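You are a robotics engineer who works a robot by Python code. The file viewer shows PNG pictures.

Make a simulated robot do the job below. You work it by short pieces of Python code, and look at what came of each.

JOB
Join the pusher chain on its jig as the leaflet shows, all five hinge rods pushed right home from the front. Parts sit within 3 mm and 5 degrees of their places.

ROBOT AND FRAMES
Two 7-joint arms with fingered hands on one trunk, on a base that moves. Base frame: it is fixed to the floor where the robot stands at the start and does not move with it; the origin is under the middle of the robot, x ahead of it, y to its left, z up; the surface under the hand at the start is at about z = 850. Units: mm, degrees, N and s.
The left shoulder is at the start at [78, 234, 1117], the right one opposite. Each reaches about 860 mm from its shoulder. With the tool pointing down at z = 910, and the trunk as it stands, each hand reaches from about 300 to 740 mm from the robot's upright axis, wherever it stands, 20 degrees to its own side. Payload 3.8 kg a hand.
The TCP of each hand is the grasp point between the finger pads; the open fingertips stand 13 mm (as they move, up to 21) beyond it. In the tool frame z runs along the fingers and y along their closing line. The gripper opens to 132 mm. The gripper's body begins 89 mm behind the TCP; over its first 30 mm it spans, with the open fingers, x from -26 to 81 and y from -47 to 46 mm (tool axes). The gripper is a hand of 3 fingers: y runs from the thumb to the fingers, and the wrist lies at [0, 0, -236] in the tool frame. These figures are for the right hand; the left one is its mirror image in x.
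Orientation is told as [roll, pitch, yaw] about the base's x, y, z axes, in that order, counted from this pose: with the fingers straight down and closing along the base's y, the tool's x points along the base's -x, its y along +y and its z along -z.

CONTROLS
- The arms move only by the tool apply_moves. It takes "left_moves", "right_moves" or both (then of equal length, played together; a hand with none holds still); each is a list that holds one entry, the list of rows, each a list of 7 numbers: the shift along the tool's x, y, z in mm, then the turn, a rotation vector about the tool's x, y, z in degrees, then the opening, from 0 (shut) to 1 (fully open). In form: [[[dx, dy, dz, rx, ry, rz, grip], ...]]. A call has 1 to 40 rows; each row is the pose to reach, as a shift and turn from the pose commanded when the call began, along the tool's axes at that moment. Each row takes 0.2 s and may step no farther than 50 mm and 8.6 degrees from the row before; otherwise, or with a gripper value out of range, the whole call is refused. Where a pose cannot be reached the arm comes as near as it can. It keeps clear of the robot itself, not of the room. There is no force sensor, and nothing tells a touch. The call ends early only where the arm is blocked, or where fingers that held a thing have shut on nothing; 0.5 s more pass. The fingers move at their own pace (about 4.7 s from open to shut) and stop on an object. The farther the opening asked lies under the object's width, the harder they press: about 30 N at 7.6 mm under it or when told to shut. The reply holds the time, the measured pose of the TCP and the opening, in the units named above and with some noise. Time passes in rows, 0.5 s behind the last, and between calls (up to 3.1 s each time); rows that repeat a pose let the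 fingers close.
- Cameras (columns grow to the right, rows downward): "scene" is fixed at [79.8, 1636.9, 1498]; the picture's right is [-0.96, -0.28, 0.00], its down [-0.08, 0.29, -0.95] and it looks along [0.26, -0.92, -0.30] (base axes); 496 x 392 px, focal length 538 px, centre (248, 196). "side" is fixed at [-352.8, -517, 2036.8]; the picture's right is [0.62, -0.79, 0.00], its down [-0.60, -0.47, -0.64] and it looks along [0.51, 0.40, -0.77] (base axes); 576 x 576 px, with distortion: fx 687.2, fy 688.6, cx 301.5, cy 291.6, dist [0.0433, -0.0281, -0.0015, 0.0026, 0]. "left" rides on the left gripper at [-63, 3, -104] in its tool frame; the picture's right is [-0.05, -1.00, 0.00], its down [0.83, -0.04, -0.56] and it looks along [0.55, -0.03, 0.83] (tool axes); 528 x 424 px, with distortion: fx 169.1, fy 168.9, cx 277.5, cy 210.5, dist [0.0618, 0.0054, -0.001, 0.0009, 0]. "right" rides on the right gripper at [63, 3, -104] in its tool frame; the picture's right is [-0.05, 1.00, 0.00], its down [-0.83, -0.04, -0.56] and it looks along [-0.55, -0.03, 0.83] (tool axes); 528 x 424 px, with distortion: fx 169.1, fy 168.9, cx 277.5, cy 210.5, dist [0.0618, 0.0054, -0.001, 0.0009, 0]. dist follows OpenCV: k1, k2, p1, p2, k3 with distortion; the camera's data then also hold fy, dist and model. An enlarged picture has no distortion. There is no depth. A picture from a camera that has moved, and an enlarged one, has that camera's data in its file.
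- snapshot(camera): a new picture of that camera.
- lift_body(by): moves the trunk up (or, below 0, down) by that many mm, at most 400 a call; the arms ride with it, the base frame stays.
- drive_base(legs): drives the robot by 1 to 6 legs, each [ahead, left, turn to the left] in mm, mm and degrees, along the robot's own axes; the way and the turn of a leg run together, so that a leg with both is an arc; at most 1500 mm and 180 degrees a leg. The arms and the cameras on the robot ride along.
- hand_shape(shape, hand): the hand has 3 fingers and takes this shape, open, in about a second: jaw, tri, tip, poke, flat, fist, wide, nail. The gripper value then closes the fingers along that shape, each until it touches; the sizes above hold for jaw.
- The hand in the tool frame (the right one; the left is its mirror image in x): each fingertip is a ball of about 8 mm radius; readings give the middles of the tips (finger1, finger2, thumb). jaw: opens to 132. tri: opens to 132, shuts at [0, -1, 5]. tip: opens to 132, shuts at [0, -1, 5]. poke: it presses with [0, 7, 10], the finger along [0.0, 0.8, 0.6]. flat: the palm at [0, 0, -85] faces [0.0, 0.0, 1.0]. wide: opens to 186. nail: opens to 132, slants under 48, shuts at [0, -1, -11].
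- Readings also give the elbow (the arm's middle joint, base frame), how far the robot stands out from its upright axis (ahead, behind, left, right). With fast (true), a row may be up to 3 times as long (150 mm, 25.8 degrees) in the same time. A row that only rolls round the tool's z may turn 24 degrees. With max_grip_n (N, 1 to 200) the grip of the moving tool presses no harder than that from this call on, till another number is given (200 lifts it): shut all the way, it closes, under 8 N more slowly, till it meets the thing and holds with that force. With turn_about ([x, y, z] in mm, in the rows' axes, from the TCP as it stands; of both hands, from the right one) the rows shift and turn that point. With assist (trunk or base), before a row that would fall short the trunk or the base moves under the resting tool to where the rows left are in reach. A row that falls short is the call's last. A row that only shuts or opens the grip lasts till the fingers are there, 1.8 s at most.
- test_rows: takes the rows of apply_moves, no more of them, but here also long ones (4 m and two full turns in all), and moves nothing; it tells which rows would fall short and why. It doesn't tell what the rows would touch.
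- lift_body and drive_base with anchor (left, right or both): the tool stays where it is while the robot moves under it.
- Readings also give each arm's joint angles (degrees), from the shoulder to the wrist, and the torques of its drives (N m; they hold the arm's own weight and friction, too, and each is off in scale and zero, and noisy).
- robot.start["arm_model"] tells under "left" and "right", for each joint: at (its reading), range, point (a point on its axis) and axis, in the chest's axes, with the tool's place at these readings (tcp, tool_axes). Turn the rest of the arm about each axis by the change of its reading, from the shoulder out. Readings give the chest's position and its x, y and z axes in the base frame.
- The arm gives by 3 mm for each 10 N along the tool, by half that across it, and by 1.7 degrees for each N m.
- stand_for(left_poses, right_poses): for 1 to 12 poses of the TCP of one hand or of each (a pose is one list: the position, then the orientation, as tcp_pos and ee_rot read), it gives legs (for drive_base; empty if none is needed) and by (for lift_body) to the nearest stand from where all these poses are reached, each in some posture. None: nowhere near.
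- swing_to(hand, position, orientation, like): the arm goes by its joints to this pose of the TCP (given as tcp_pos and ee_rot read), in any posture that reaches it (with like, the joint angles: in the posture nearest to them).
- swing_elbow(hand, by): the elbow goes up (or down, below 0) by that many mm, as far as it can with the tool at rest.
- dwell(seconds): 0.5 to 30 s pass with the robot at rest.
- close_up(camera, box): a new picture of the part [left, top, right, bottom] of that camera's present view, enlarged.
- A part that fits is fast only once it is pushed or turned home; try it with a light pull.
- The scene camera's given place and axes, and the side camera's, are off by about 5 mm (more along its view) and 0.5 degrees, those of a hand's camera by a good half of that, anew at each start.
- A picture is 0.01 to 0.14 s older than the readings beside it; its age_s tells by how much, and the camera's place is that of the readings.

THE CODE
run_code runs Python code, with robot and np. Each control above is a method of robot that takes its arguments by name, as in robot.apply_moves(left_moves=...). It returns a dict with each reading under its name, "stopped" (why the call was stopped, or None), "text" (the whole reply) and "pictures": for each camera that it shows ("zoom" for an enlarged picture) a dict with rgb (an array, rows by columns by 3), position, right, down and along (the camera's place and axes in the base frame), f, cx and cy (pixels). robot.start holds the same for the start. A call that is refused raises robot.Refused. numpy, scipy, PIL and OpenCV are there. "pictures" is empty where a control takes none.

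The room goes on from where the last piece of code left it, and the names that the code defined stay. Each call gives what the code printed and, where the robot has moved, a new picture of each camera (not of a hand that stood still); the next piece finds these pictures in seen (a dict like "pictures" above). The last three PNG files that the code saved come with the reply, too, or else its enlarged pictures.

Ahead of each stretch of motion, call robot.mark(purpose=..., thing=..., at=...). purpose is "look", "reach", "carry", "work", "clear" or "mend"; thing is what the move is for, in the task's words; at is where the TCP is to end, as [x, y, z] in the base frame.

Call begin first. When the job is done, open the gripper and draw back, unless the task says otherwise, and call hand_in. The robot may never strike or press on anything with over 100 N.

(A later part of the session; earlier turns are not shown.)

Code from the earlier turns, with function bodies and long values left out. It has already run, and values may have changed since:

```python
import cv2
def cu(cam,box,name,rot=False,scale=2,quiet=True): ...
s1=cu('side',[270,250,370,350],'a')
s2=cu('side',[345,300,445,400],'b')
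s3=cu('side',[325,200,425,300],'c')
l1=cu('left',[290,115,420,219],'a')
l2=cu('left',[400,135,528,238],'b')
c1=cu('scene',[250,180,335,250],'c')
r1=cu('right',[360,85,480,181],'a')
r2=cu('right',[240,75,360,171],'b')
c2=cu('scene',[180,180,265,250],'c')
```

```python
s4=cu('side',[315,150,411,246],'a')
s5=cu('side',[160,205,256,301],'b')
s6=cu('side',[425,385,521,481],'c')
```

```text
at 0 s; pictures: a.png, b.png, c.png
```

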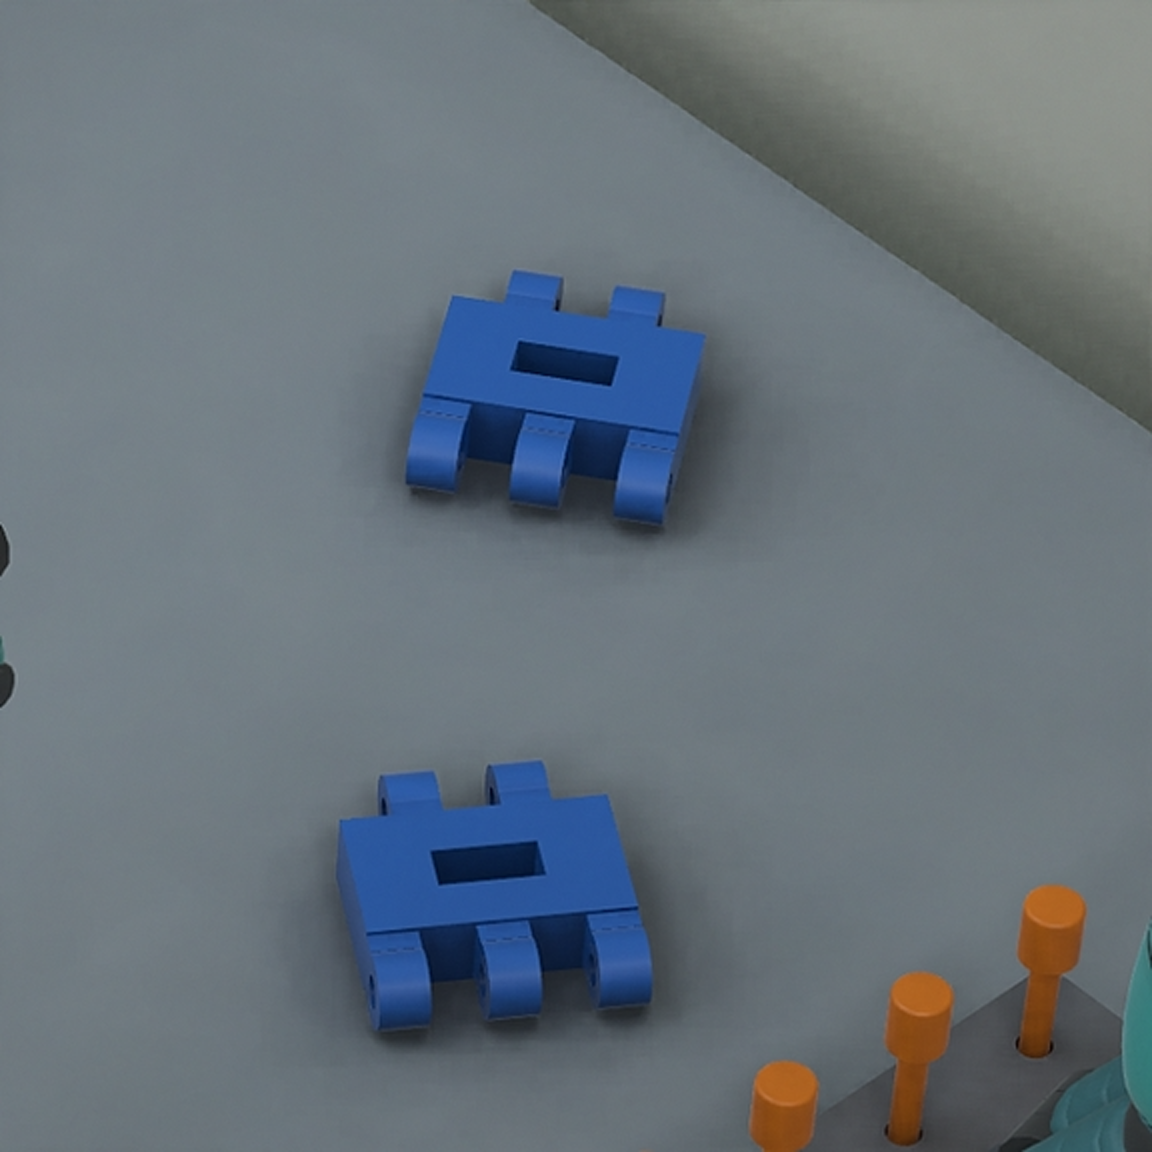

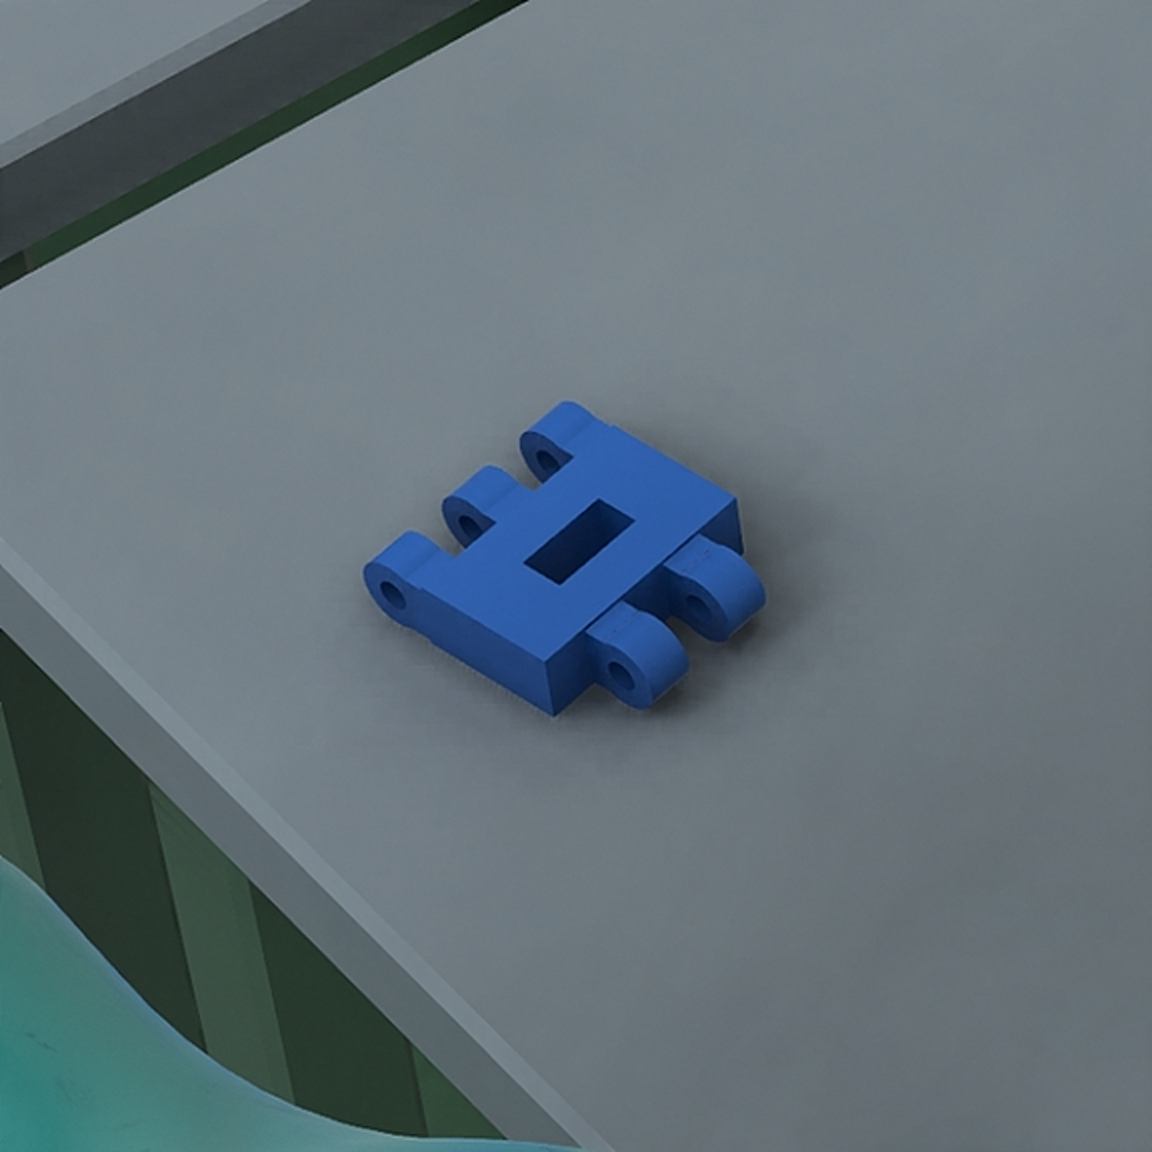

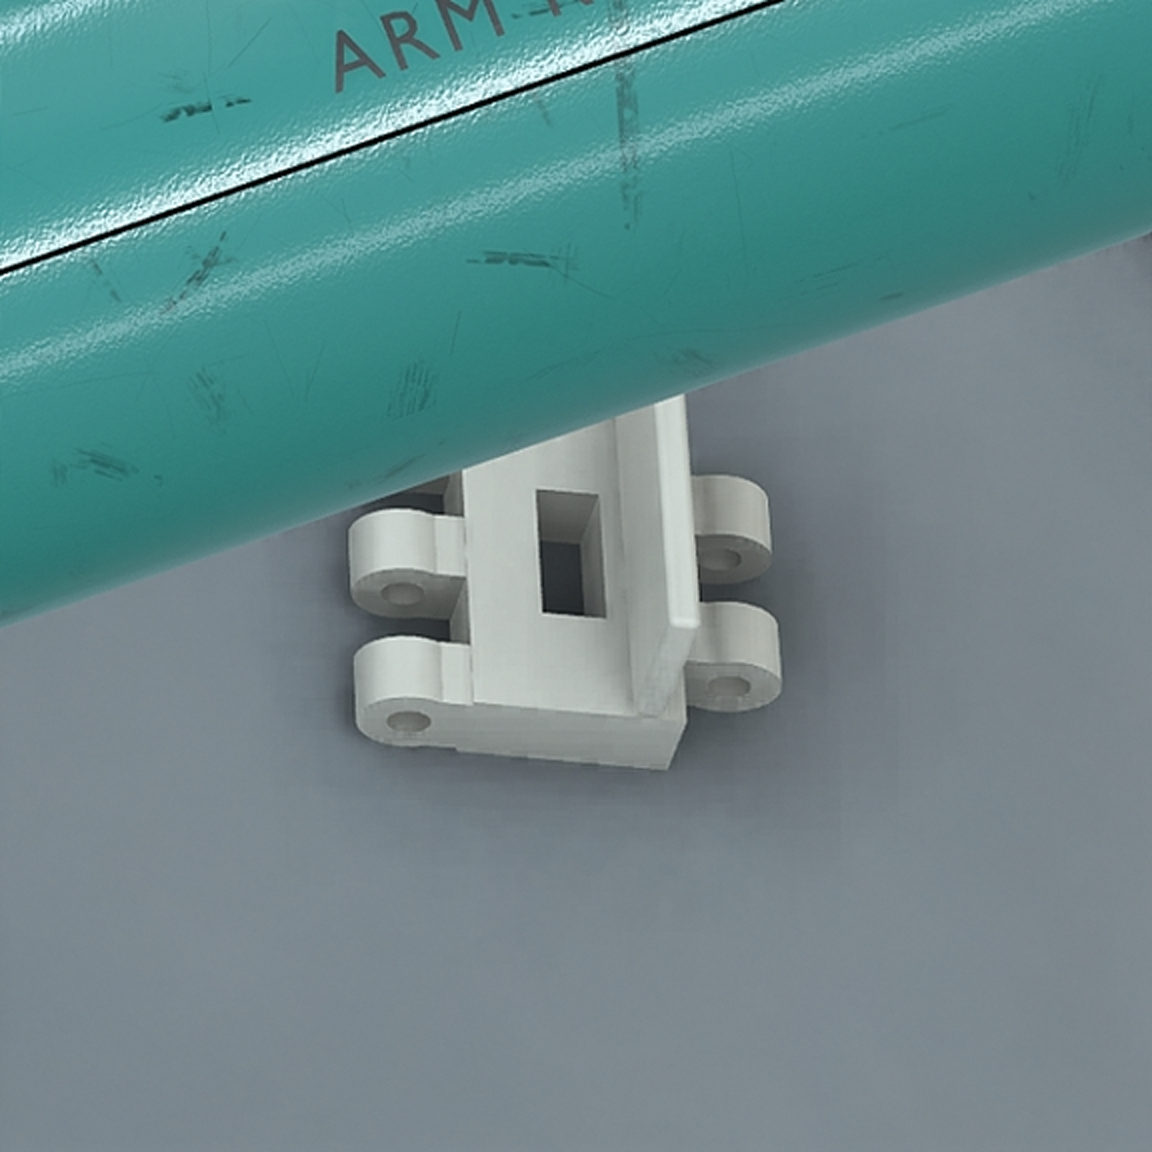

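```python
l3=cu('left',[155,146,243,217],'a')
l4=cu('left',[266,178,354,249],'b')
l5=cu('left',[335,0,485,125],'c')
```

```text
at 0 s; pictures: a.png, b.png, c.png
```

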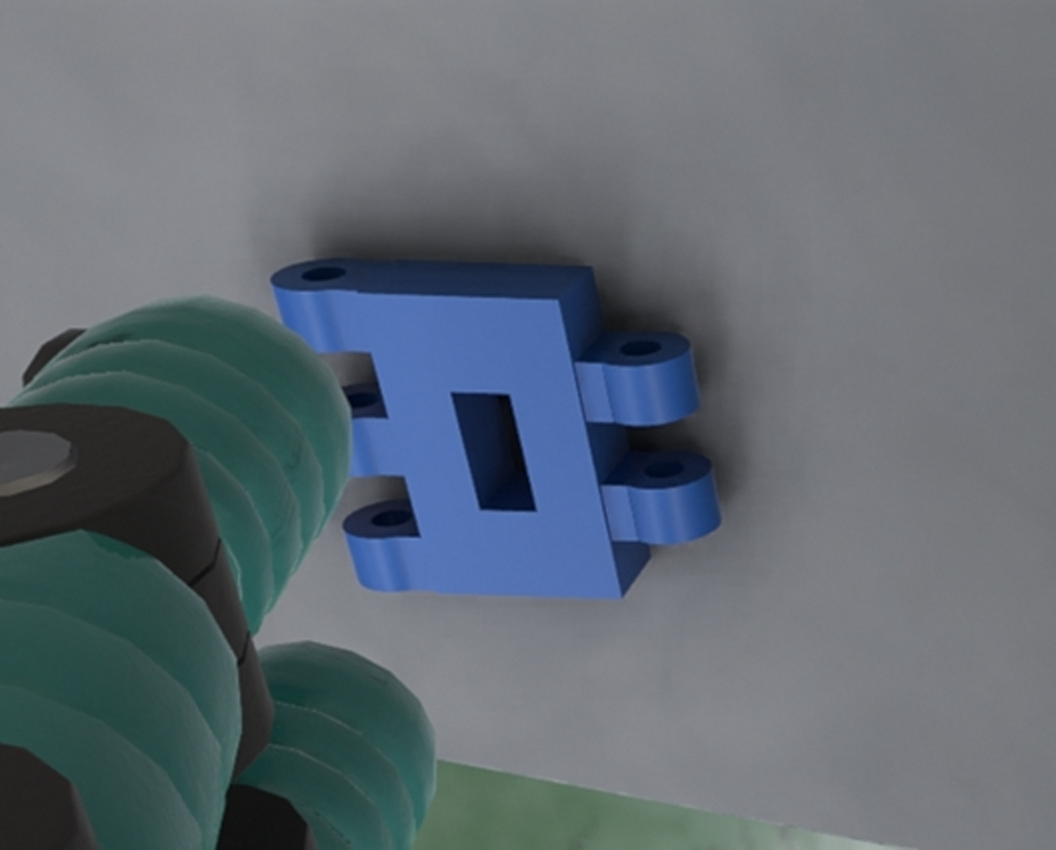

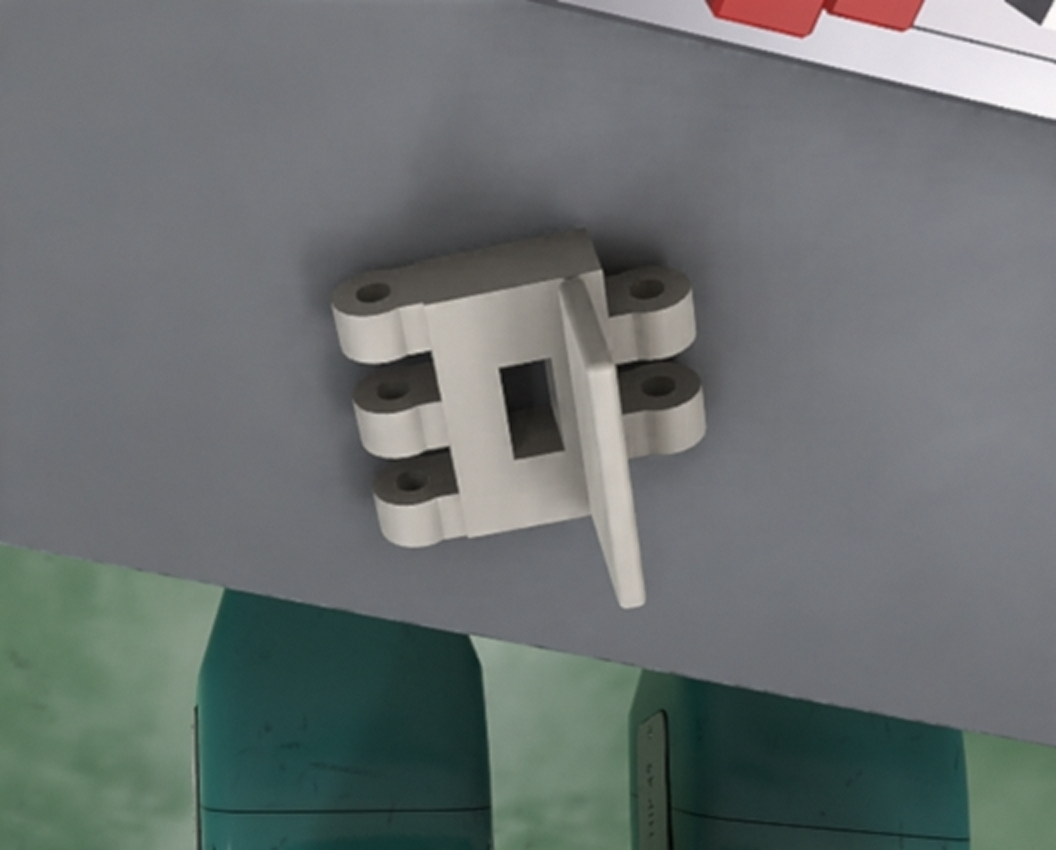

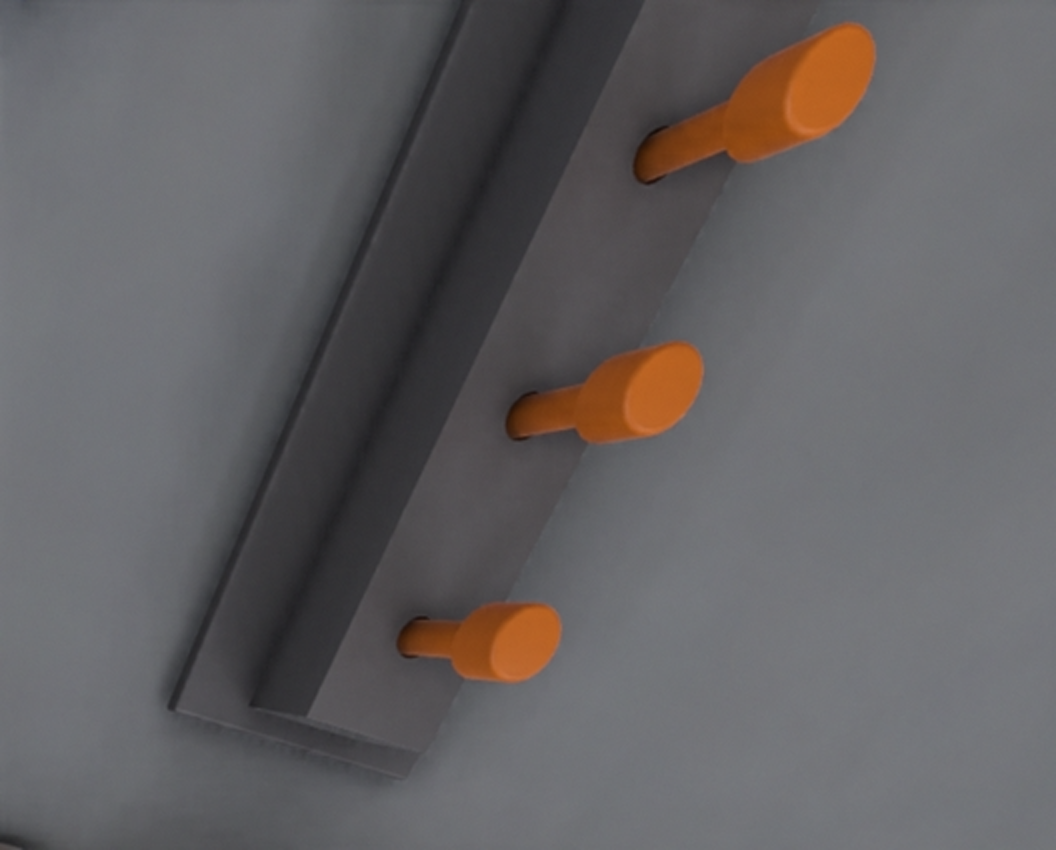

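```python
r3=cu('right',[130,62,222,136],'a')
r4=cu('right',[298,200,390,274],'b')
c3=cu('scene',[135,195,220,262],'c')
```

```text
at 0 s; pictures: a.png, b.png, c.png
```

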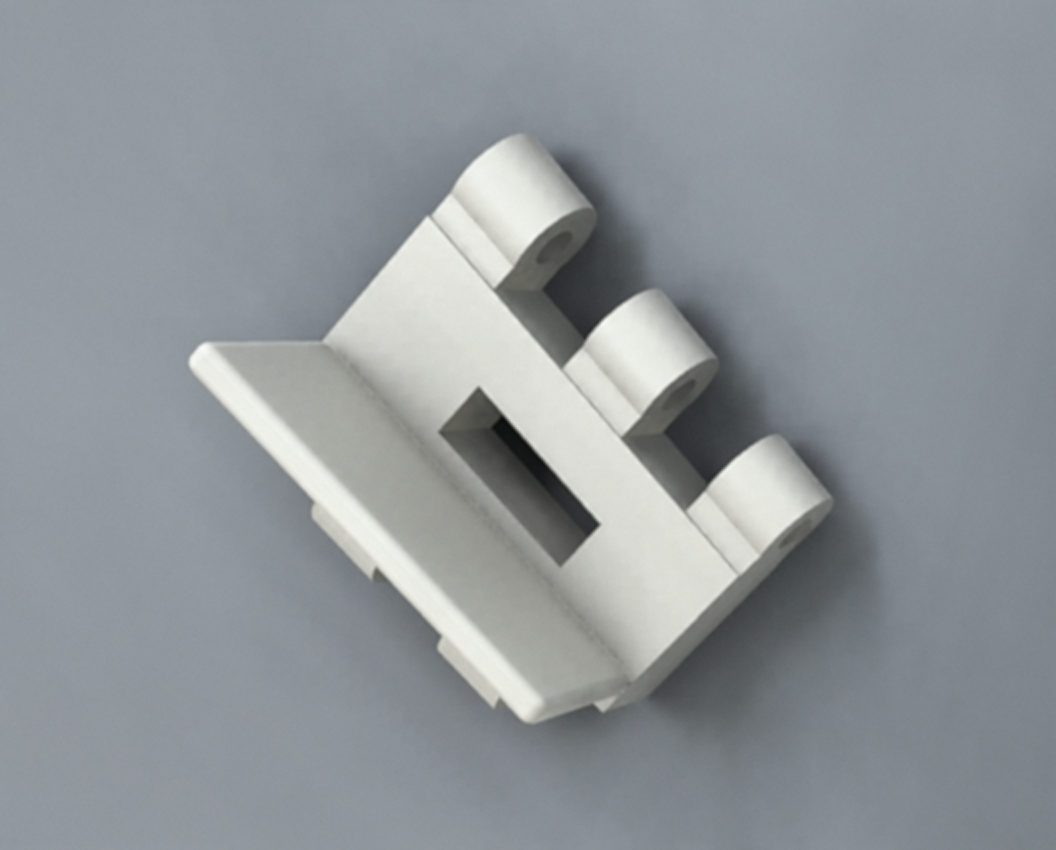

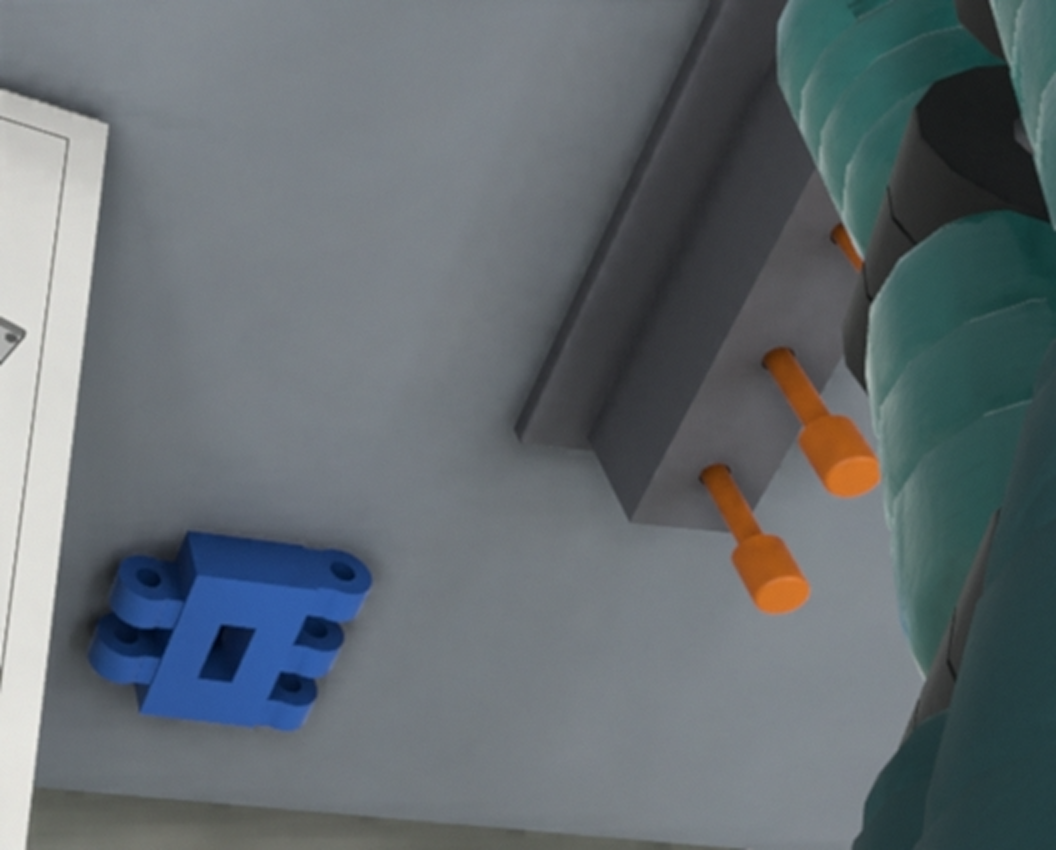

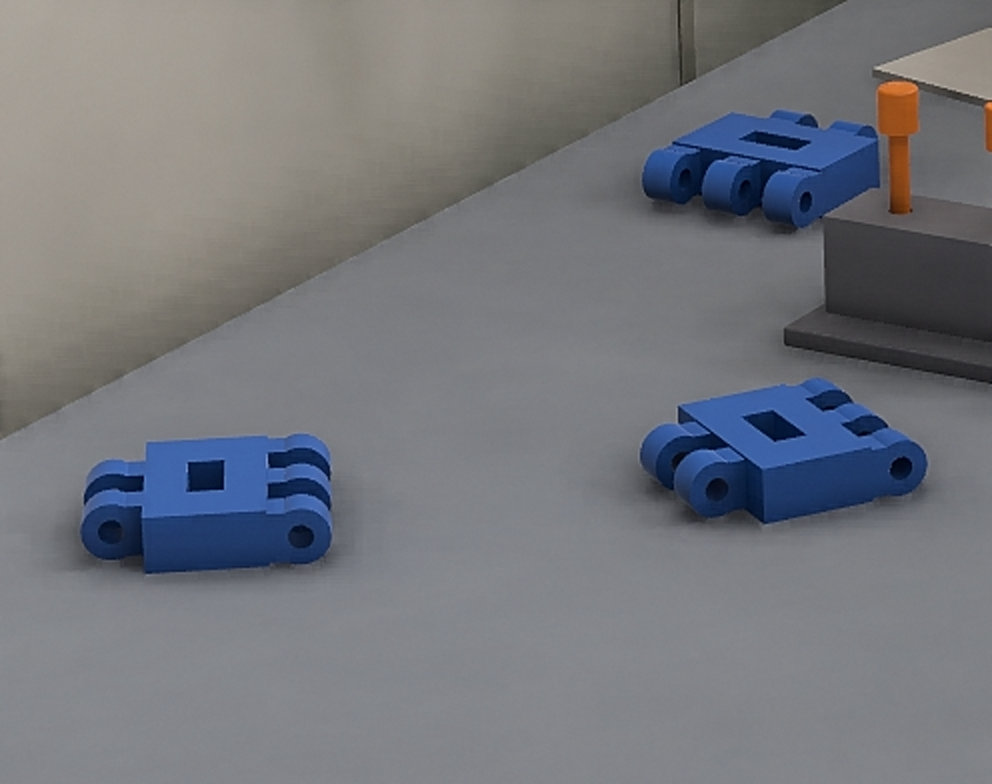

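```python
from scipy.spatial.transform import Rotation as Rot
from scipy.optimize import least_squares
np.set_printoptions(precision=2,suppress=True,linewidth=160)
P0=dict(s1=s1,s2=s2,s3=s3,s4=s4,s5=s5,s6=s6,l1=l1,l2=l2,l3=l3,l4=l4,l5=l5,r1=r1,r2=r2,r3=r3,r4=r4,c1=c1,c2=c2,c3=c3)
for k,p in P0.items(): p['cam']={'s':'side','l':'left','r':'right','c':'scene'}[k[0]]
CORR={c:np.zeros(6) for c in ['side','left','right','scene']}
def camRT(p,corr=None):
    corr=CORR[p['cam']] if corr is None else corr
    R=np.array([p['right'],p['down'],p['along']]).T
    u,_,vt=np.linalg.svd(R); R=u@vt
    return R@Rot.from_rotvec(np.radians(corr[3:])).as_matrix(), np.array(p['position'])+R@corr[:3]
def proj(p,X,corr=None):
    R,t=camRT(p,corr); q=(np.atleast_2d(X)-t)@R
    return 2*np.c_[p['f']*q[:,0]/q[:,2]+p['cx'],p['f']*q[:,1]/q[:,2]+p['cy']]
def ray(p,uv,corr=None):
    R,t=camRT(p,corr); d=R@np.array([(uv[0]/2-p['cx'])/p['f'],(uv[1]/2-p['cy'])/p['f'],1]); return t,d/np.linalg.norm(d)
def onz(p,uv,z):
    t,d=ray(p,uv); return t+d*(z-t[2])/d[2]
def tri(obs):
    A=np.zeros((3,3));b=np.zeros(3)
    for p,uv in obs:
        t,d=ray(p,uv);M=np.eye(3)-np.outer(d,d);A+=M;b+=M@t
    return np.linalg.solve(A,b)
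OB={
'A':dict(s1=(267,455),l1=(189,470),r1=(798,370),c1=(360,667)),
'B':dict(l1=(294,187),r1=(612,671),c1=(146,627)),
'C':dict(r2=(140,216),c1=(801,296),l2=(624,609)),
'D':dict(l2=(849,386),r2=(122,560)),
'redFO':dict(s1=(356,266),l1=(305,519),r1=(924,486),c1=(337,463)),
'redBO':dict(s1=(509,168),l1=(383,331),r1=(790,688),c1=(208,444)),
'endB':dict(s2=(928,744),l2=(921,499),r2=(172,543)),
'endF':dict(s2=(771,868),l2=(777,637),r2=(184,321),c1=(751,189)),
't1fb':dict(s1=(579,458),r1=(577,480)),
't6fb':dict(s2=(682,724),r2=(337,396)),
't6ft':dict(s2=(677,670),r2=(352,405),l2=(747,612)),
't6bt':dict(s2=(765,605),r2=(337,531),l2=(829,531)),
't1ft':dict(s1=(571,406),r1=(635,497),l1=(549,530)),
't1bt':dict(s1=(655,351),r1=(570,608),l1=(599,434)),
'rod1':dict(s3=(371,642),l5=(526,642),c2=(802,320)),
'rod2':dict(s3=(506,553),l5=(663,390),c2=(693,302)),
'rod3':dict(s3=(639,466),l5=(831,81),c2=(586,285)),
'rod4':dict(s3=(769,380),c2=(481,268),r4=(854,476)),
'rod5':dict(s3=(896,296),c2=(377,251),r4=(782,594)),
'rackTL':dict(s3=(246,778),l5=(308,716),c2=(836,465)),
'rackTR':dict(s3=(343,856),c2=(878,437),l5=(424,752)),
'B1a':dict(s5=(615,426),l3=(357,293)),'B1b':dict(s5=(737,498),l3=(558,299)),'B1c':dict(s5=(547,658),l3=(622,598)),'B1d':dict(s5=(418,586),l3=(435,593)),
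'B1sa':dict(s5=(599,498),l3=(451,392)),'B1sb':dict(s5=(635,520),l3=(510,394)),'B1sc':dict(s5=(561,585),l3=(537,512)),'B1sd':dict(s5=(524,563),l3=(479,509)),
'B2c':dict(s4=(340,821),c3=(762,468)),'B2b':dict(s4=(608,795),c3=(678,405)),'B2a':dict(s4=(638,907),c3=(783,386)),'B2d':dict(s4=(367,932),c3=(872,447)),
'B3c':dict(s4=(453,296),c3=(143,517)),'B3b':dict(s4=(705,335),c3=(147,442)),'B3a':dict(s4=(678,433),c3=(267,436)),'B3d':dict(s4=(424,394),c3=(267,511)),
'B4c':dict(r4=(196,574),c3=(877,136)),'B4b':dict(r4=(140,712),c3=(729,113)),'B4a':dict(r4=(258,724),c3=(673,143)),'B4d':dict(r4=(320,588),c3=(822,168)),
'W1sa':dict(l4=(499,367),c1=(653,676)),'W1sb':dict(l4=(551,359),c1=(651,663)),'W1sc':dict(l4=(565,450),c1=(729,663)),'W1sd':dict(l4=(513,459),c1=(733,675)),
'W2sa':dict(r3=(600,524),s6=(536,489)),'W2sb':dict(r3=(561,567),s6=(599,494)),'W2sc':dict(r3=(439,432),s6=(607,617)),'W2sd':dict(r3=(479,386),s6=(542,612)),
}
names=list(OB); cams=list(CORR)
X0=np.array([tri([(P0[k],uv) for k,uv in OB[n].items()]) for n in names])
SIG={'side':[5,5,8,.5,.5,.5],'scene':[5,5,8,.5,.5,.5],'left':[2.5,2.5,3,.3,.3,.3],'right':[2.5,2.5,3,.3,.3,.3]}
def res(x):
    c={k:x[6*i:6*i+6] for i,k in enumerate(cams)}; X=x[24:].reshape(-1,3); r=[]
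    for n,Xn in zip(names,X):
        for k,uv in OB[n].items(): r+=list((proj(P0[k],Xn,c[P0[k]['cam']])[0]-uv)/1.5)
    for k in cams: r+=list(c[k]/SIG[k])
    zs=np.array([X[i,2] for i,n in enumerate(names) if len(n)>2 and n[0] in 'BW']); r+=list((zs-zs.mean())/0.3)
    zs=X[:4,2]; r+=list((zs-zs.mean())/0.3)
    return np.array(r)
sol=least_squares(res,np.r_[np.zeros(24),X0.ravel()],loss='soft_l1')
for i,k in enumerate(cams): CORR[k]=sol.x[6*i:6*i+6]; print(k,CORR[k])
PT=dict(zip(names,sol.x[24:].reshape(-1,3)))
for n in names: print(n,PT[n],[np.round(np.linalg.norm(proj(P0[k],PT[n])[0]-uv),1) for k,uv in OB[n].items()])
for k in ['l1','l2','l3','r1','r2','r3']: print(k,P0[k]['position'],P0[k]['along'],P0[k]['f'])
```

```text
side [-4.77  0.4   0.49 -0.   -0.29 -0.08]
left [ 1.4   0.71 -1.58  0.26 -0.07 -0.01]
right [ 0.53  0.74  3.   -0.24 -0.4   0.18]
scene [ 4.4   1.48 -2.97 -0.03 -0.13  0.15]
A [408.19 122.47 862.62] [np.float64(0.7), np.float64(0.5), np.float64(0.5), np.float64(1.2)]
B [472.91 109.86 862.53] [np.float64(0.6), np.float64(0.6), np.float64(1.1)]
C [ 340.4  -228.53  862.44] [np.float64(1.2), np.float64(0.3), np.float64(1.9)]
D [ 405.46 -241.23  862.48] [np.float64(0.3), np.float64(0.3)]
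redFO [419.2  109.08 916.93] [np.float64(1.4), np.float64(1.0), np.float64(1.1), np.float64(1.3)]
redBO [457.63 102.23 916.53] [np.float64(0.7), np.float64(0.8), np.float64(1.0), np.float64(1.0)]
endB [ 394.74 -225.34  900.73] [np.float64(2.4), np.float64(1.0), np.float64(3.2)]
endF [ 356.67 -218.43  900.97] [np.float64(3.4), np.float64(3.9), np.float64(0.6), np.float64(0.4)]
t1fb [417.98  54.59 902.24] [np.float64(0.0), np.float64(0.0)]
t6fb [ 370.77 -190.6   902.  ] [np.float64(0.2), np.float64(0.2)]
t6ft [ 371.18 -187.71  914.89] [np.float64(1.0), np.float64(1.7), np.float64(1.5)]
t6bt [ 392.41 -191.79  914.21] [np.float64(0.4), np.float64(0.3), np.float64(0.7)]
t1ft [418.57  57.38 914.66] [np.float64(0.7), np.float64(0.4), np.float64(0.3)]
t1bt [439.36  53.46 914.39] [np.float64(0.8), np.float64(0.3), np.float64(0.6)]
rod1 [530.56  38.79 925.36] [np.float64(0.8), np.float64(0.6), np.float64(0.2)]
rod2 [565.58  32.02 925.48] [np.float64(0.1), np.float64(0.3), np.float64(0.6)]
rod3 [600.99  25.09 925.41] [np.float64(0.3), np.float64(0.3), np.float64(0.4)]
rod4 [636.33  18.33 925.36] [np.float64(0.4), np.float64(0.4), np.float64(0.3)]
rod5 [671.66  11.55 925.29] [np.float64(0.8), np.float64(0.2), np.float64(0.8)]
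rackTL [515.66  55.56 887.84] [np.float64(0.4), np.float64(0.2), np.float64(0.4)]
rackTR [510.48  28.89 887.91] [np.float64(1.9), np.float64(1.6), np.float64(0.6)]
B1a [402.33 367.46 867.68] [np.float64(0.7), np.float64(0.4)]
B1b [402.91 335.16 867.62] [np.float64(0.8), np.float64(0.4)]
B1c [348.12 334.18 867.98] [np.float64(1.6), np.float64(0.8)]
B1d [346.96 367.33 867.66] [np.float64(1.0), np.float64(1.0)]
B1sa [385.8  356.03 867.78] [np.float64(0.5), np.float64(0.3)]
B1sb [385.89 346.35 867.74] [np.float64(0.8), np.float64(0.6)]
B1sc [364.21 345.91 867.77] [np.float64(0.5), np.float64(0.5)]
B1sd [364.18 355.81 867.69] [np.float64(0.9), np.float64(0.6)]
B2c [656.19 165.82 867.74] [np.float64(0.9), np.float64(1.3)]
B2b [695.86 127.49 867.72] [np.float64(0.0), np.float64(0.1)]
B2a [673.46 104.42 867.44] [np.float64(0.7), np.float64(1.3)]
B2d [633.5  142.61 867.73] [np.float64(0.3), np.float64(0.4)]
B3c [801.79 242.51 867.83] [np.float64(0.3), np.float64(0.5)]
B3b [825.   192.75 867.77] [np.float64(0.1), np.float64(0.2)]
B3a [795.57 179.38 867.7 ] [np.float64(0.1), np.float64(0.2)]
B3d [772.35 228.95 867.68] [np.float64(0.1), np.float64(0.3)]
B4c [ 720.81 -103.48  867.82] [np.float64(0.6), np.float64(1.9)]
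B4b [ 774.67 -115.41  867.57] [np.float64(0.5), np.float64(1.0)]
B4a [780.89 -82.77 867.71] [np.float64(0.6), np.float64(0.9)]
B4d [727.29 -70.99 867.9 ] [np.float64(0.7), np.float64(0.8)]
W1sa [327.21 119.09 867.77] [np.float64(0.3), np.float64(0.4)]
W1sb [329.45 109.66 867.73] [np.float64(0.3), np.float64(0.5)]
W1sc [308.9  103.59 867.69] [np.float64(0.3), np.float64(0.7)]
W1sd [306.3  113.22 867.82] [np.float64(0.2), np.float64(0.7)]
W2sa [ 348.9  -355.79  867.78] [np.float64(0.3), np.float64(0.2)]
W2sb [ 354.23 -363.95  867.74] [np.float64(0.5), np.float64(0.6)]
W2sc [ 335.91 -375.63  867.75] [np.float64(0.7), np.float64(0.7)]
W2sd [ 330.53 -367.32  867.74] [np.float64(0.3), np.float64(0.3)]
l1 [ 529.3  197.6 1185.2] [-0.55 -0.03 -0.83] 703.6
l2 [ 529.3  197.6 1185.2] [-0.55 -0.03 -0.83] 726.3
l3 [ 529.3  197.6 1185.2] [-0.55 -0.03 -0.83] 1022.0
r1 [ 331.8 -188.6 1225.9] [ 0.55 -0.03 -0.83] 775.1
r2 [ 331.8 -188.6 1225.9] [ 0.55 -0.03 -0.83] 755.1
r3 [ 331.8 -188.6 1225.9] [ 0.55 -0.03 -0.83] 1018.7
at 0 s; pictures: none, as the robot has not moved
```

```python
R0=np.diag([-1.,1,-1])
def RM(rpy): return Rot.from_euler('xyz',rpy,degrees=True).as_matrix()@R0
def RPY(R): return Rot.from_matrix(R@R0.T).as_euler('xyz',degrees=True)
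def Rz(a): return Rot.from_euler('z',a,degrees=True).as_matrix()
LINK={}
for n in ['B1','B2','B3','B4']:
    a,b,c,d=[PT[n+k] for k in 'abcd']; v=(a+b-c-d); LINK[n]=((a+b+c+d)/4,np.degrees(np.arctan2(v[1],v[0])),np.degrees(np.arctan2(*(b+c-a-d)[1::-1])))
for n in ['W1','W2']:
    a,b,c,d=[PT[n+'s'+k] for k in 'abcd']; v=(a+b-c-d); LINK[n]=((a+b+c+d)/4,np.degrees(np.arctan2(v[1],v[0])),np.degrees(np.arctan2(*(b+c-a-d)[1::-1])))
print(LINK)
print('bottom',tri([(s5,(744,553)),(l3,(592,267))]),tri([(s5,(553,716)),(l3,(650,557))]))
print('table edge',onz(l4,(0,543),851.7),onz(l4,(1056,745),851.7),onz(s5,(0,540),851.7),onz(s5,(610,1150),851.7))
print('table left edge',onz(s5,(0,289),851.7),onz(s5,(527,0),851.7),'back',onz(s4,(527,0),851.7),onz(s4,(1152,430),851.7))
def full(cam,pics=None):
    p=dict((pics or robot.start['pictures'])[cam]); p['cam']=cam; return p
def und(p,uv):
    if 'dist' not in p: return (2*uv[0],2*uv[1])
    K=np.array([[p['f'],0,p['cx']],[0,p['fy'],p['cy']],[0,0,1]])
    q=cv2.undistortPoints(np.array([[uv]],float),K,np.array(p['dist']))[0,0]
    return (2*(q[0]*p['f']+p['cx']),2*(q[1]*p['f']+p['cy']))
fs,fc,fr=full('side'),full('scene'),full('right')
print('leaflet top-left',tri([(fs,und(fs,(514,187))),(fc,und(fc,(217,135))),(fr,und(fr,(291,362)))]))
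print('leaflet bottom-left',onz(r4,(108,124),853),'bottom right',onz(fr,und(fr,(120,150)),853))
for uv in [(372,200),(373,230),(383,262),(400,283),(420,295),(365,380)]:
    t,d=ray(fc,und(fc,uv)); print('belly',t+d*(0-t[1])/d[1])
print(robot.stand_for(left_poses=[[798.7,210.9,866,0,0,24.6]]))
print(robot.stand_for(left_poses=[[798.7,210.9,866,0,0,24.6],[665,135,866,0,0,45.8],[375,351,866,0,0,-88.6],[318,111,866,0,0,-74],[429,57,916,0,0,-101],[400,-90,916,0,0,-101]],right_poses=[[751,-93,866,0,0,79],[342,-366,866,0,0,122],[382,-188,916,0,0,79]]))
print(robot.stand_for(right_poses=[[751,-93,866,0,0,79]]))
print(robot.stand_for(left_poses=[[665,135,866,0,0,45.8],[375,351,866,0,0,-88.6],[318,111,866,0,0,-74],[429,57,916,0,0,-101],[410,-41,916,0,0,-101]]))
```

```text
{'B1': (array([375.08, 351.03, 867.74]), np.float64(0.5805439595120803), np.float64(-88.4756048890804)), 'B2': (array([664.75, 135.08, 867.66]), np.float64(-43.85934618095165), np.float64(45.741043179419236)), 'B3': (array([798.68, 210.9 , 867.75]), np.float64(-64.94356247530179), np.float64(24.57362769330899)), 'B4': (array([750.92, -93.16, 867.75]), np.float64(-12.441240092790732), np.float64(-101.03114708574067)), 'W1': (array([317.97, 111.39, 867.75]), np.float64(16.072787084992804), np.float64(-75.7561219561709)), 'W2': (array([ 342.39, -365.67,  867.75]), np.float64(32.32541251971332), np.float64(-56.94022260992954))}
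bottom [402.74 335.17 851.91] [347.71 334.53 851.91]
table edge [268.11 212.67 851.7 ] [223.16 -24.47 851.7 ] [314.16 453.2  851.7 ] [275.26 251.09 851.7 ]
table left edge [363.37 504.23 851.7 ] [492.17 479.7  851.7 ] back [911.13 299.56 851.7 ] [875.2 109.5 851.7]
leaflet top-left [ 720.49 -190.17 1116.29]
leaflet bottom-left [ 588.03 -128.83  853.  ] bottom right [ 416.44 -516.43  853.  ]
belly [145.8    0.   976.12]
belly [136.24   0.   877.05]
belly [ 97.92   0.   771.18]
belly [ 39.99   0.   704.61]
belly [-24.55   0.   670.91]
belly [126.81   0.   319.9 ]
{'stopped': None, 'text': 'legs: [[150.0, 225.0, 0.0], [0.0, 0.0, -30.0]]\nby: 0.0', 'legs': [[150.0, 225.0, 0.0], [0.0, 0.0, -30.0]], 'by': 0.0, 'pictures': {}}
{'stopped': None, 'text': 'legs: None\nby: None', 'legs': None, 'by': None, 'pictures': {}}
{'stopped': None, 'text': 'legs: [[75.0, 0.0, 0.0], [0.0, 0.0, 30.0]]\nby: 0.0', 'legs': [[75.0, 0.0, 0.0], [0.0, 0.0, 30.0]], 'by': 0.0, 'pictures': {}}
{'stopped': None, 'text': 'legs: [[75.0, 75.0, 0.0]]\nby: 0.0', 'legs': [[75.0, 75.0, 0.0]], 'by': 0.0, 'pictures': {}}
at 0 s; pictures: scene, side
```

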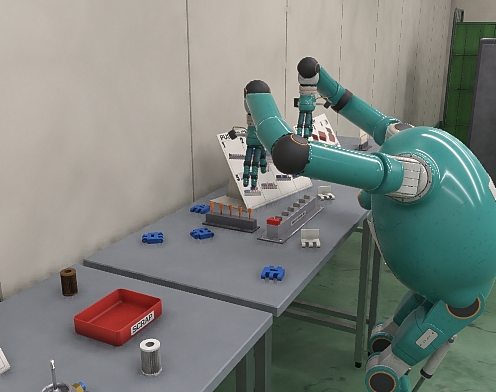

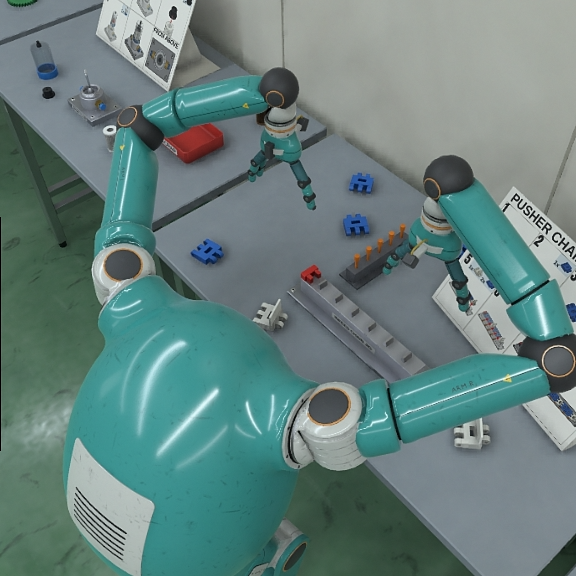

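```python
AM=robot.start['arm_model']
def fk(h,q,pts=False):
    m=AM[h]; R=np.eye(3); t=np.zeros(3); P=[];A=[]
    for i in range(7):
        p=np.array(m['point'][i]); a=np.array(m['axis'][i]); a=a/np.linalg.norm(a)
        P.append(R@p+t);A.append(R@a)
        th=np.radians(q[i]-m['at'][i]); K=np.array([[0,-a[2],a[1]],[a[2],0,-a[0]],[-a[1],a[0],0]])
        Ri=np.eye(3)+np.sin(th)*K+(1-np.cos(th))*K@K
        t=t+R@(p-Ri@p); R=R@Ri
    pos=R@np.array(m['tcp'])+t; Rt=R@np.array(m['tool_axes']).T
    return (pos,Rt,np.array(P),np.array(A)) if pts else (pos,Rt)
CH_R=np.array(robot.start['chest axes']).T; CH_p=np.array([30.7,0,1106.9])
def chest(base):
    Rb=Rz(base[2]); return Rb@CH_R, Rb@CH_p+np.array([base[0],base[1],0])
for h in AM:
    p,R=fk(h,AM[h]['at']); print(CH_R@p+CH_p,RPY(CH_R@R))
def ik(h,pos,R,base,q0,it=60,wnull=0.15):
    Rc,pc=chest(base); pt=Rc.T@(np.array(pos)-pc); Rt=Rc.T@R
    rg=np.array(AM[h]['range']); q=np.array(q0,float); mid=rg.mean(1); hw=(rg[:,1]-rg[:,0])/2
    for k in range(it):
        p,Rr,P,A=fk(h,q,True)
        e=np.r_[(pt-p)/300,Rot.from_matrix(Rt@Rr.T).as_rotvec()]
        J=np.r_[np.cross(A,p-P).T/300,A.T]
        Ji=J.T@np.linalg.inv(J@J.T+1e-3*np.eye(6))
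        dq=Ji@e
        if k<it-8: dq+=(np.eye(7)-Ji@J)@(-wnull*((q-mid)/hw)**5)
        dq*=min(1,0.3/np.abs(dq).max()) if np.abs(dq).max()>0 else 1
        q=np.clip(q+np.degrees(dq),rg[:,0],rg[:,1])
    p,Rr,P,A=fk(h,q,True)
    err=np.linalg.norm(pt-p)+np.degrees(np.linalg.norm(Rot.from_matrix(Rt@Rr.T).as_rotvec()))
    return q,err,np.minimum(q-rg[:,0],rg[:,1]-q).min(),Rc@P[3]+pc
JY=-10.93
def W(a,b,z): return Rz(JY)@np.array([a,b,z],float)
def AB(p): return Rz(-JY)@np.array(p,float)
ql=AM['left']['at']
for base in [(0,0,0),(*W(30,0,0)[:2],-5),(*W(55,0,0)[:2],-25),(*W(55,60,0)[:2],-25)]:
    print('base',base)
    for nm,pos,yaw in [('B1',LINK['B1'][0],-89),('T1',W(410,137,917),-101),('B2',LINK['B2'][0],46),('T2',W(410,87,917),-101),('W1',LINK['W1'][0],-74),('T3',W(410,37,917),-101),('B3',LINK['B3'][0],25),('T4',W(410,-13,917),-101),('B4',LINK['B4'][0],-102),('T5',W(410,-63,917),-101),('W2',LINK['W2'][0],-57.7),('T6',W(410,-113,917),-101)]:
        q,e,m,el=ik('left',pos,RM([0,0,yaw]),base,ql); print('  L',nm,q.round(0),round(e,1),round(m),el.round(0))
    for nm,pos,yaw in [('B4',LINK['B4'][0],78),('W2',LINK['W2'][0],-57.7),('T6',W(410,-113,917),-101),('W2',LINK['W2'][0],122.3),('T6',W(410,-113,917),79)]:
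        q,e,m,el=ik('right',pos,RM([0,0,yaw]),base,AM['right']['at']); print('  R',nm,q.round(0),round(e,1),round(m),el.round(0))
```

```text
[ 466.6   195.8  1080.76] [-0.02 -0.01  0.02]
[ 394.57 -191.5  1122.14] [ 0.03  0.   -0.04]
base (0, 0, 0)
  L B1 [  75.  103.  -58.  129.  -84.   76. -132.] 0.0 15 [ 157.  543. 1174.]
  L T1 [ 119.   53.  -83.  112.  -79.   82. -107.] 0.0 32 [ 371.  348. 1190.]
  L B2 [112.  36. -86.  45. -80.  84. -12.] 0.0 31 [ 399.  270. 1128.]
  L T2 [ 122.   44.  -84.  108.  -78.   81. -102.] 0.0 34 [ 385.  302. 1193.]
  L W1 [111.  62. -83. 140. -90.  79. -62.] 0.0 4 [ 350.  403. 1160.]
  L T3 [124.  36. -84. 103. -78.  81. -99.] 0.0 34 [ 391.  254. 1195.]
  L B3 [111.  23. -75.   2. -91.  87. -62.] 95.1 0 [ 399.  200. 1109.]
  L T4 [126.  28. -84.  96. -77.  81. -97.] 0.0 34 [ 391.  206. 1194.]
  L B4 [ 114.   10.  -77.   25.  -91.   84. -153.] 119.5 19 [ 383.  128. 1107.]
  L T5 [127.  19. -84.  88. -76.  81. -97.] 0.0 34 [ 383.  157. 1192.]
  L W2 [134. -23. -79.  10. -76.  86. -77.] 145.2 0 [ 257.  -35. 1140.]
  L T6 [129.  10. -83.  77. -75.  82. -98.] 0.0 33 [ 368.  108. 1187.]
  R B4 [ 114.   13.  -70.    2.   84.  -87. -155.] 64.0 0 [ 388. -145. 1111.]
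  R W2 [ 73. 111. -59. 134.  97. -70.  13.] 0.0 10 [ 122. -544. 1200.]
  R T6 [111.  78. -78. 131. 100. -83.  88.] 0.0 13 [ 288. -471. 1184.]
  R W2 [  59.  111.  -45.  133.   98.  -70. -167.] 0.0 5 [ 122. -543. 1201.]
  R T6 [107.  78. -73. 131.  99. -85. -91.] 0.0 13 [ 289. -473. 1172.]
base (np.float64(29.45578703861316), np.float64(-5.688287082757805), -5)
  L B1 [  68.  119.  -60.  137.  -81.   64. -134.] 0.0 7 [ 164.  521. 1230.]
  L T1 [117.  61. -82. 124. -80.  82. -98.] 0.0 20 [ 413.  353. 1190.]
  L B2 [110.  52. -86.  69. -80.  82.   0.] 0.0 33 [ 434.  321. 1143.]
  L T2 [120.  52. -83. 120. -79.  81. -93.] 0.0 24 [ 430.  304. 1195.]
  L W1 [106.  67. -80. 144. -91.  81. -53.] 38.7 0 [ 396.  398. 1152.]
  L T3 [123.  43. -84. 114. -78.  80. -90.] 0.0 30 [ 439.  253. 1198.]
  L B3 [110.  28. -75.   2. -90.  88. -63.] 47.9 0 [ 449.  192. 1110.]
  L T4 [125.  34. -84. 107. -78.  80. -88.] 0.0 35 [ 440.  202. 1199.]
  L B4 [ 116.    3.  -75.    2.  -91.   87. -164.] 73.4 0 [ 404.   55. 1108.]
  L T5 [127.  26. -84.  99. -77.  80. -87.] 0.0 35 [ 433.  153. 1198.]
  L W2 [133. -23. -83.  20. -73.  85. -68.] 69.6 0 [ 285.  -62. 1134.]
  L T6 [129.  17. -83.  89. -76.  81. -88.] 0.0 34 [ 420.  105. 1194.]
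  R B4 [ 115.   11.  -78.   10.   93.  -84. -150.] 47.2 8 [ 401. -172. 1109.]
  R W2 [ 76. 105. -59. 136.  95. -74.  16.] 0.0 8 [ 129. -560. 1183.]
  R T6 [114.  72. -79. 133. 100. -82.  91.] 0.0 11 [ 303. -475. 1188.]
  R W2 [  59.  104.  -40.  136.   95.  -77. -164.] 0.0 8 [ 128. -563. 1171.]
  R T6 [111.  72. -76. 133. 100. -84. -88.] 0.0 11 [ 305. -477. 1177.]
base (np.float64(54.00227623745746), np.float64(-10.42852631838931), -25)
  L B1 [  65.  147.  -92.  144.  -77.   39. -154.] 42.3 0 [ 232.  427. 1307.]
  L T1 [ 99.  88. -64. 144. -79.  85. -84.] 13.3 0 [ 486.  350. 1172.]
  L B2 [ 93.  90. -75. 100. -82.  79.  13.] 0.0 36 [ 479.  364. 1157.]
  L T2 [110.  77. -74. 142. -80.  84. -76.] 0.0 2 [ 517.  289. 1182.]
  L W1 [ 55. 113. -29. 144. -83.  70. -54.] 213.2 0 [ 387.  428. 1216.]
  L T3 [116.  67. -79. 137. -80.  82. -71.] 0.0 7 [ 533.  229. 1191.]
  L B3 [ 97.  77. -80.  55. -79.  83. -41.] 0.0 32 [ 517.  306. 1135.]
  L T4 [119.  57. -82. 130. -79.  81. -68.] 0.0 14 [ 537.  172. 1197.]
  L B4 [ 109.   45.  -83.   48.  -82.   85. -141.] 0.0 30 [ 543.  121. 1126.]
  L T5 [122.  48. -83. 122. -79.  80. -67.] 0.0 22 [ 532.  120. 1200.]
  L W2 [125.   6. -87.  68. -78.  80. -36.] 0.0 29 [ 424.  -82. 1152.]
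  L T6 [124.  39. -84. 113. -78.  80. -67.] 0.0 31 [ 520.   72. 1201.]
  R B4 [ 120.  -12.  -71.    2.   84.  -85. -154.] 118.4 0 [ 335. -162. 1105.]
  R W2 [102.  76. -77. 126.  92. -81.  15.] 0.0 18 [ 122. -563. 1150.]
  R T6 [121.  47. -82. 119. 101. -81.  83.] 0.0 25 [ 264. -461. 1192.]
  R W2 [  98.   75.  -72.  125.   92.  -83. -165.] 0.0 7 [ 121. -564. 1138.]
  R T6 [119.  47. -80. 119. 100. -83. -96.] 0.0 25 [ 264. -462. 1185.]
base (np.float64(65.37885040297307), np.float64(48.48304775883701), -25)
  L B1 [  72.  147.  -88.  144.  -86.   46. -134.] 87.8 0 [ 235.  495. 1296.]
  L T1 [111.  75. -75. 141. -80.  83. -75.] 0.0 3 [ 532.  336. 1184.]
  L B2 [ 99.  83. -79. 101. -83.  80.  21.] 0.0 35 [ 514.  388. 1154.]
  L T2 [117.  65. -80. 136. -80.  81. -70.] 0.0 8 [ 546.  276. 1192.]
  L W1 [ 97.  74. -71. 144. -92.  85. -24.] 144.9 0 [ 536.  347. 1133.]
  L T3 [120.  55. -82. 128. -79.  80. -68.] 0.0 16 [ 548.  220. 1198.]
  L B3 [ 99.  75. -81.  61. -79.  83. -32.] 0.0 32 [ 535.  348. 1137.]
  L T4 [123.  46. -83. 120. -79.  80. -67.] 0.0 24 [ 542.  169. 1201.]
  L B4 [ 111.   34.  -82.   35.  -82.   86. -142.] 0.0 29 [ 538.  116. 1119.]
  L T5 [124.  38. -84. 111. -78.  80. -68.] 0.0 33 [ 529.  121. 1201.]
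  L W2 [126. -10. -85.  40. -76.  83. -48.] 0.0 13 [ 363.  -69. 1132.]
  L T6 [126.  29. -84. 100. -77.  80. -70.] 0.0 35 [ 510.   78. 1198.]
  R B4 [ 118.   -5.  -72.    7.   86.  -85. -156.] 92.5 5 [ 355. -140. 1106.]
  R W2 [ 96.  84. -73. 123.  93. -81.   4.] 0.0 21 [  87. -515. 1149.]
  R T6 [118.  58. -81. 123. 100. -82.  76.] 0.0 21 [ 231. -445. 1190.]
  R W2 [  89.   83.  -65.  122.   92.  -84. -172.] 4.1 0 [  86. -517. 1133.]
  R T6 [ 116.   58.  -79.  123.  100.  -84. -103.] 0.0 21 [ 232. -446. 1181.]
at 0 s; pictures: none, as the robot has not moved
```

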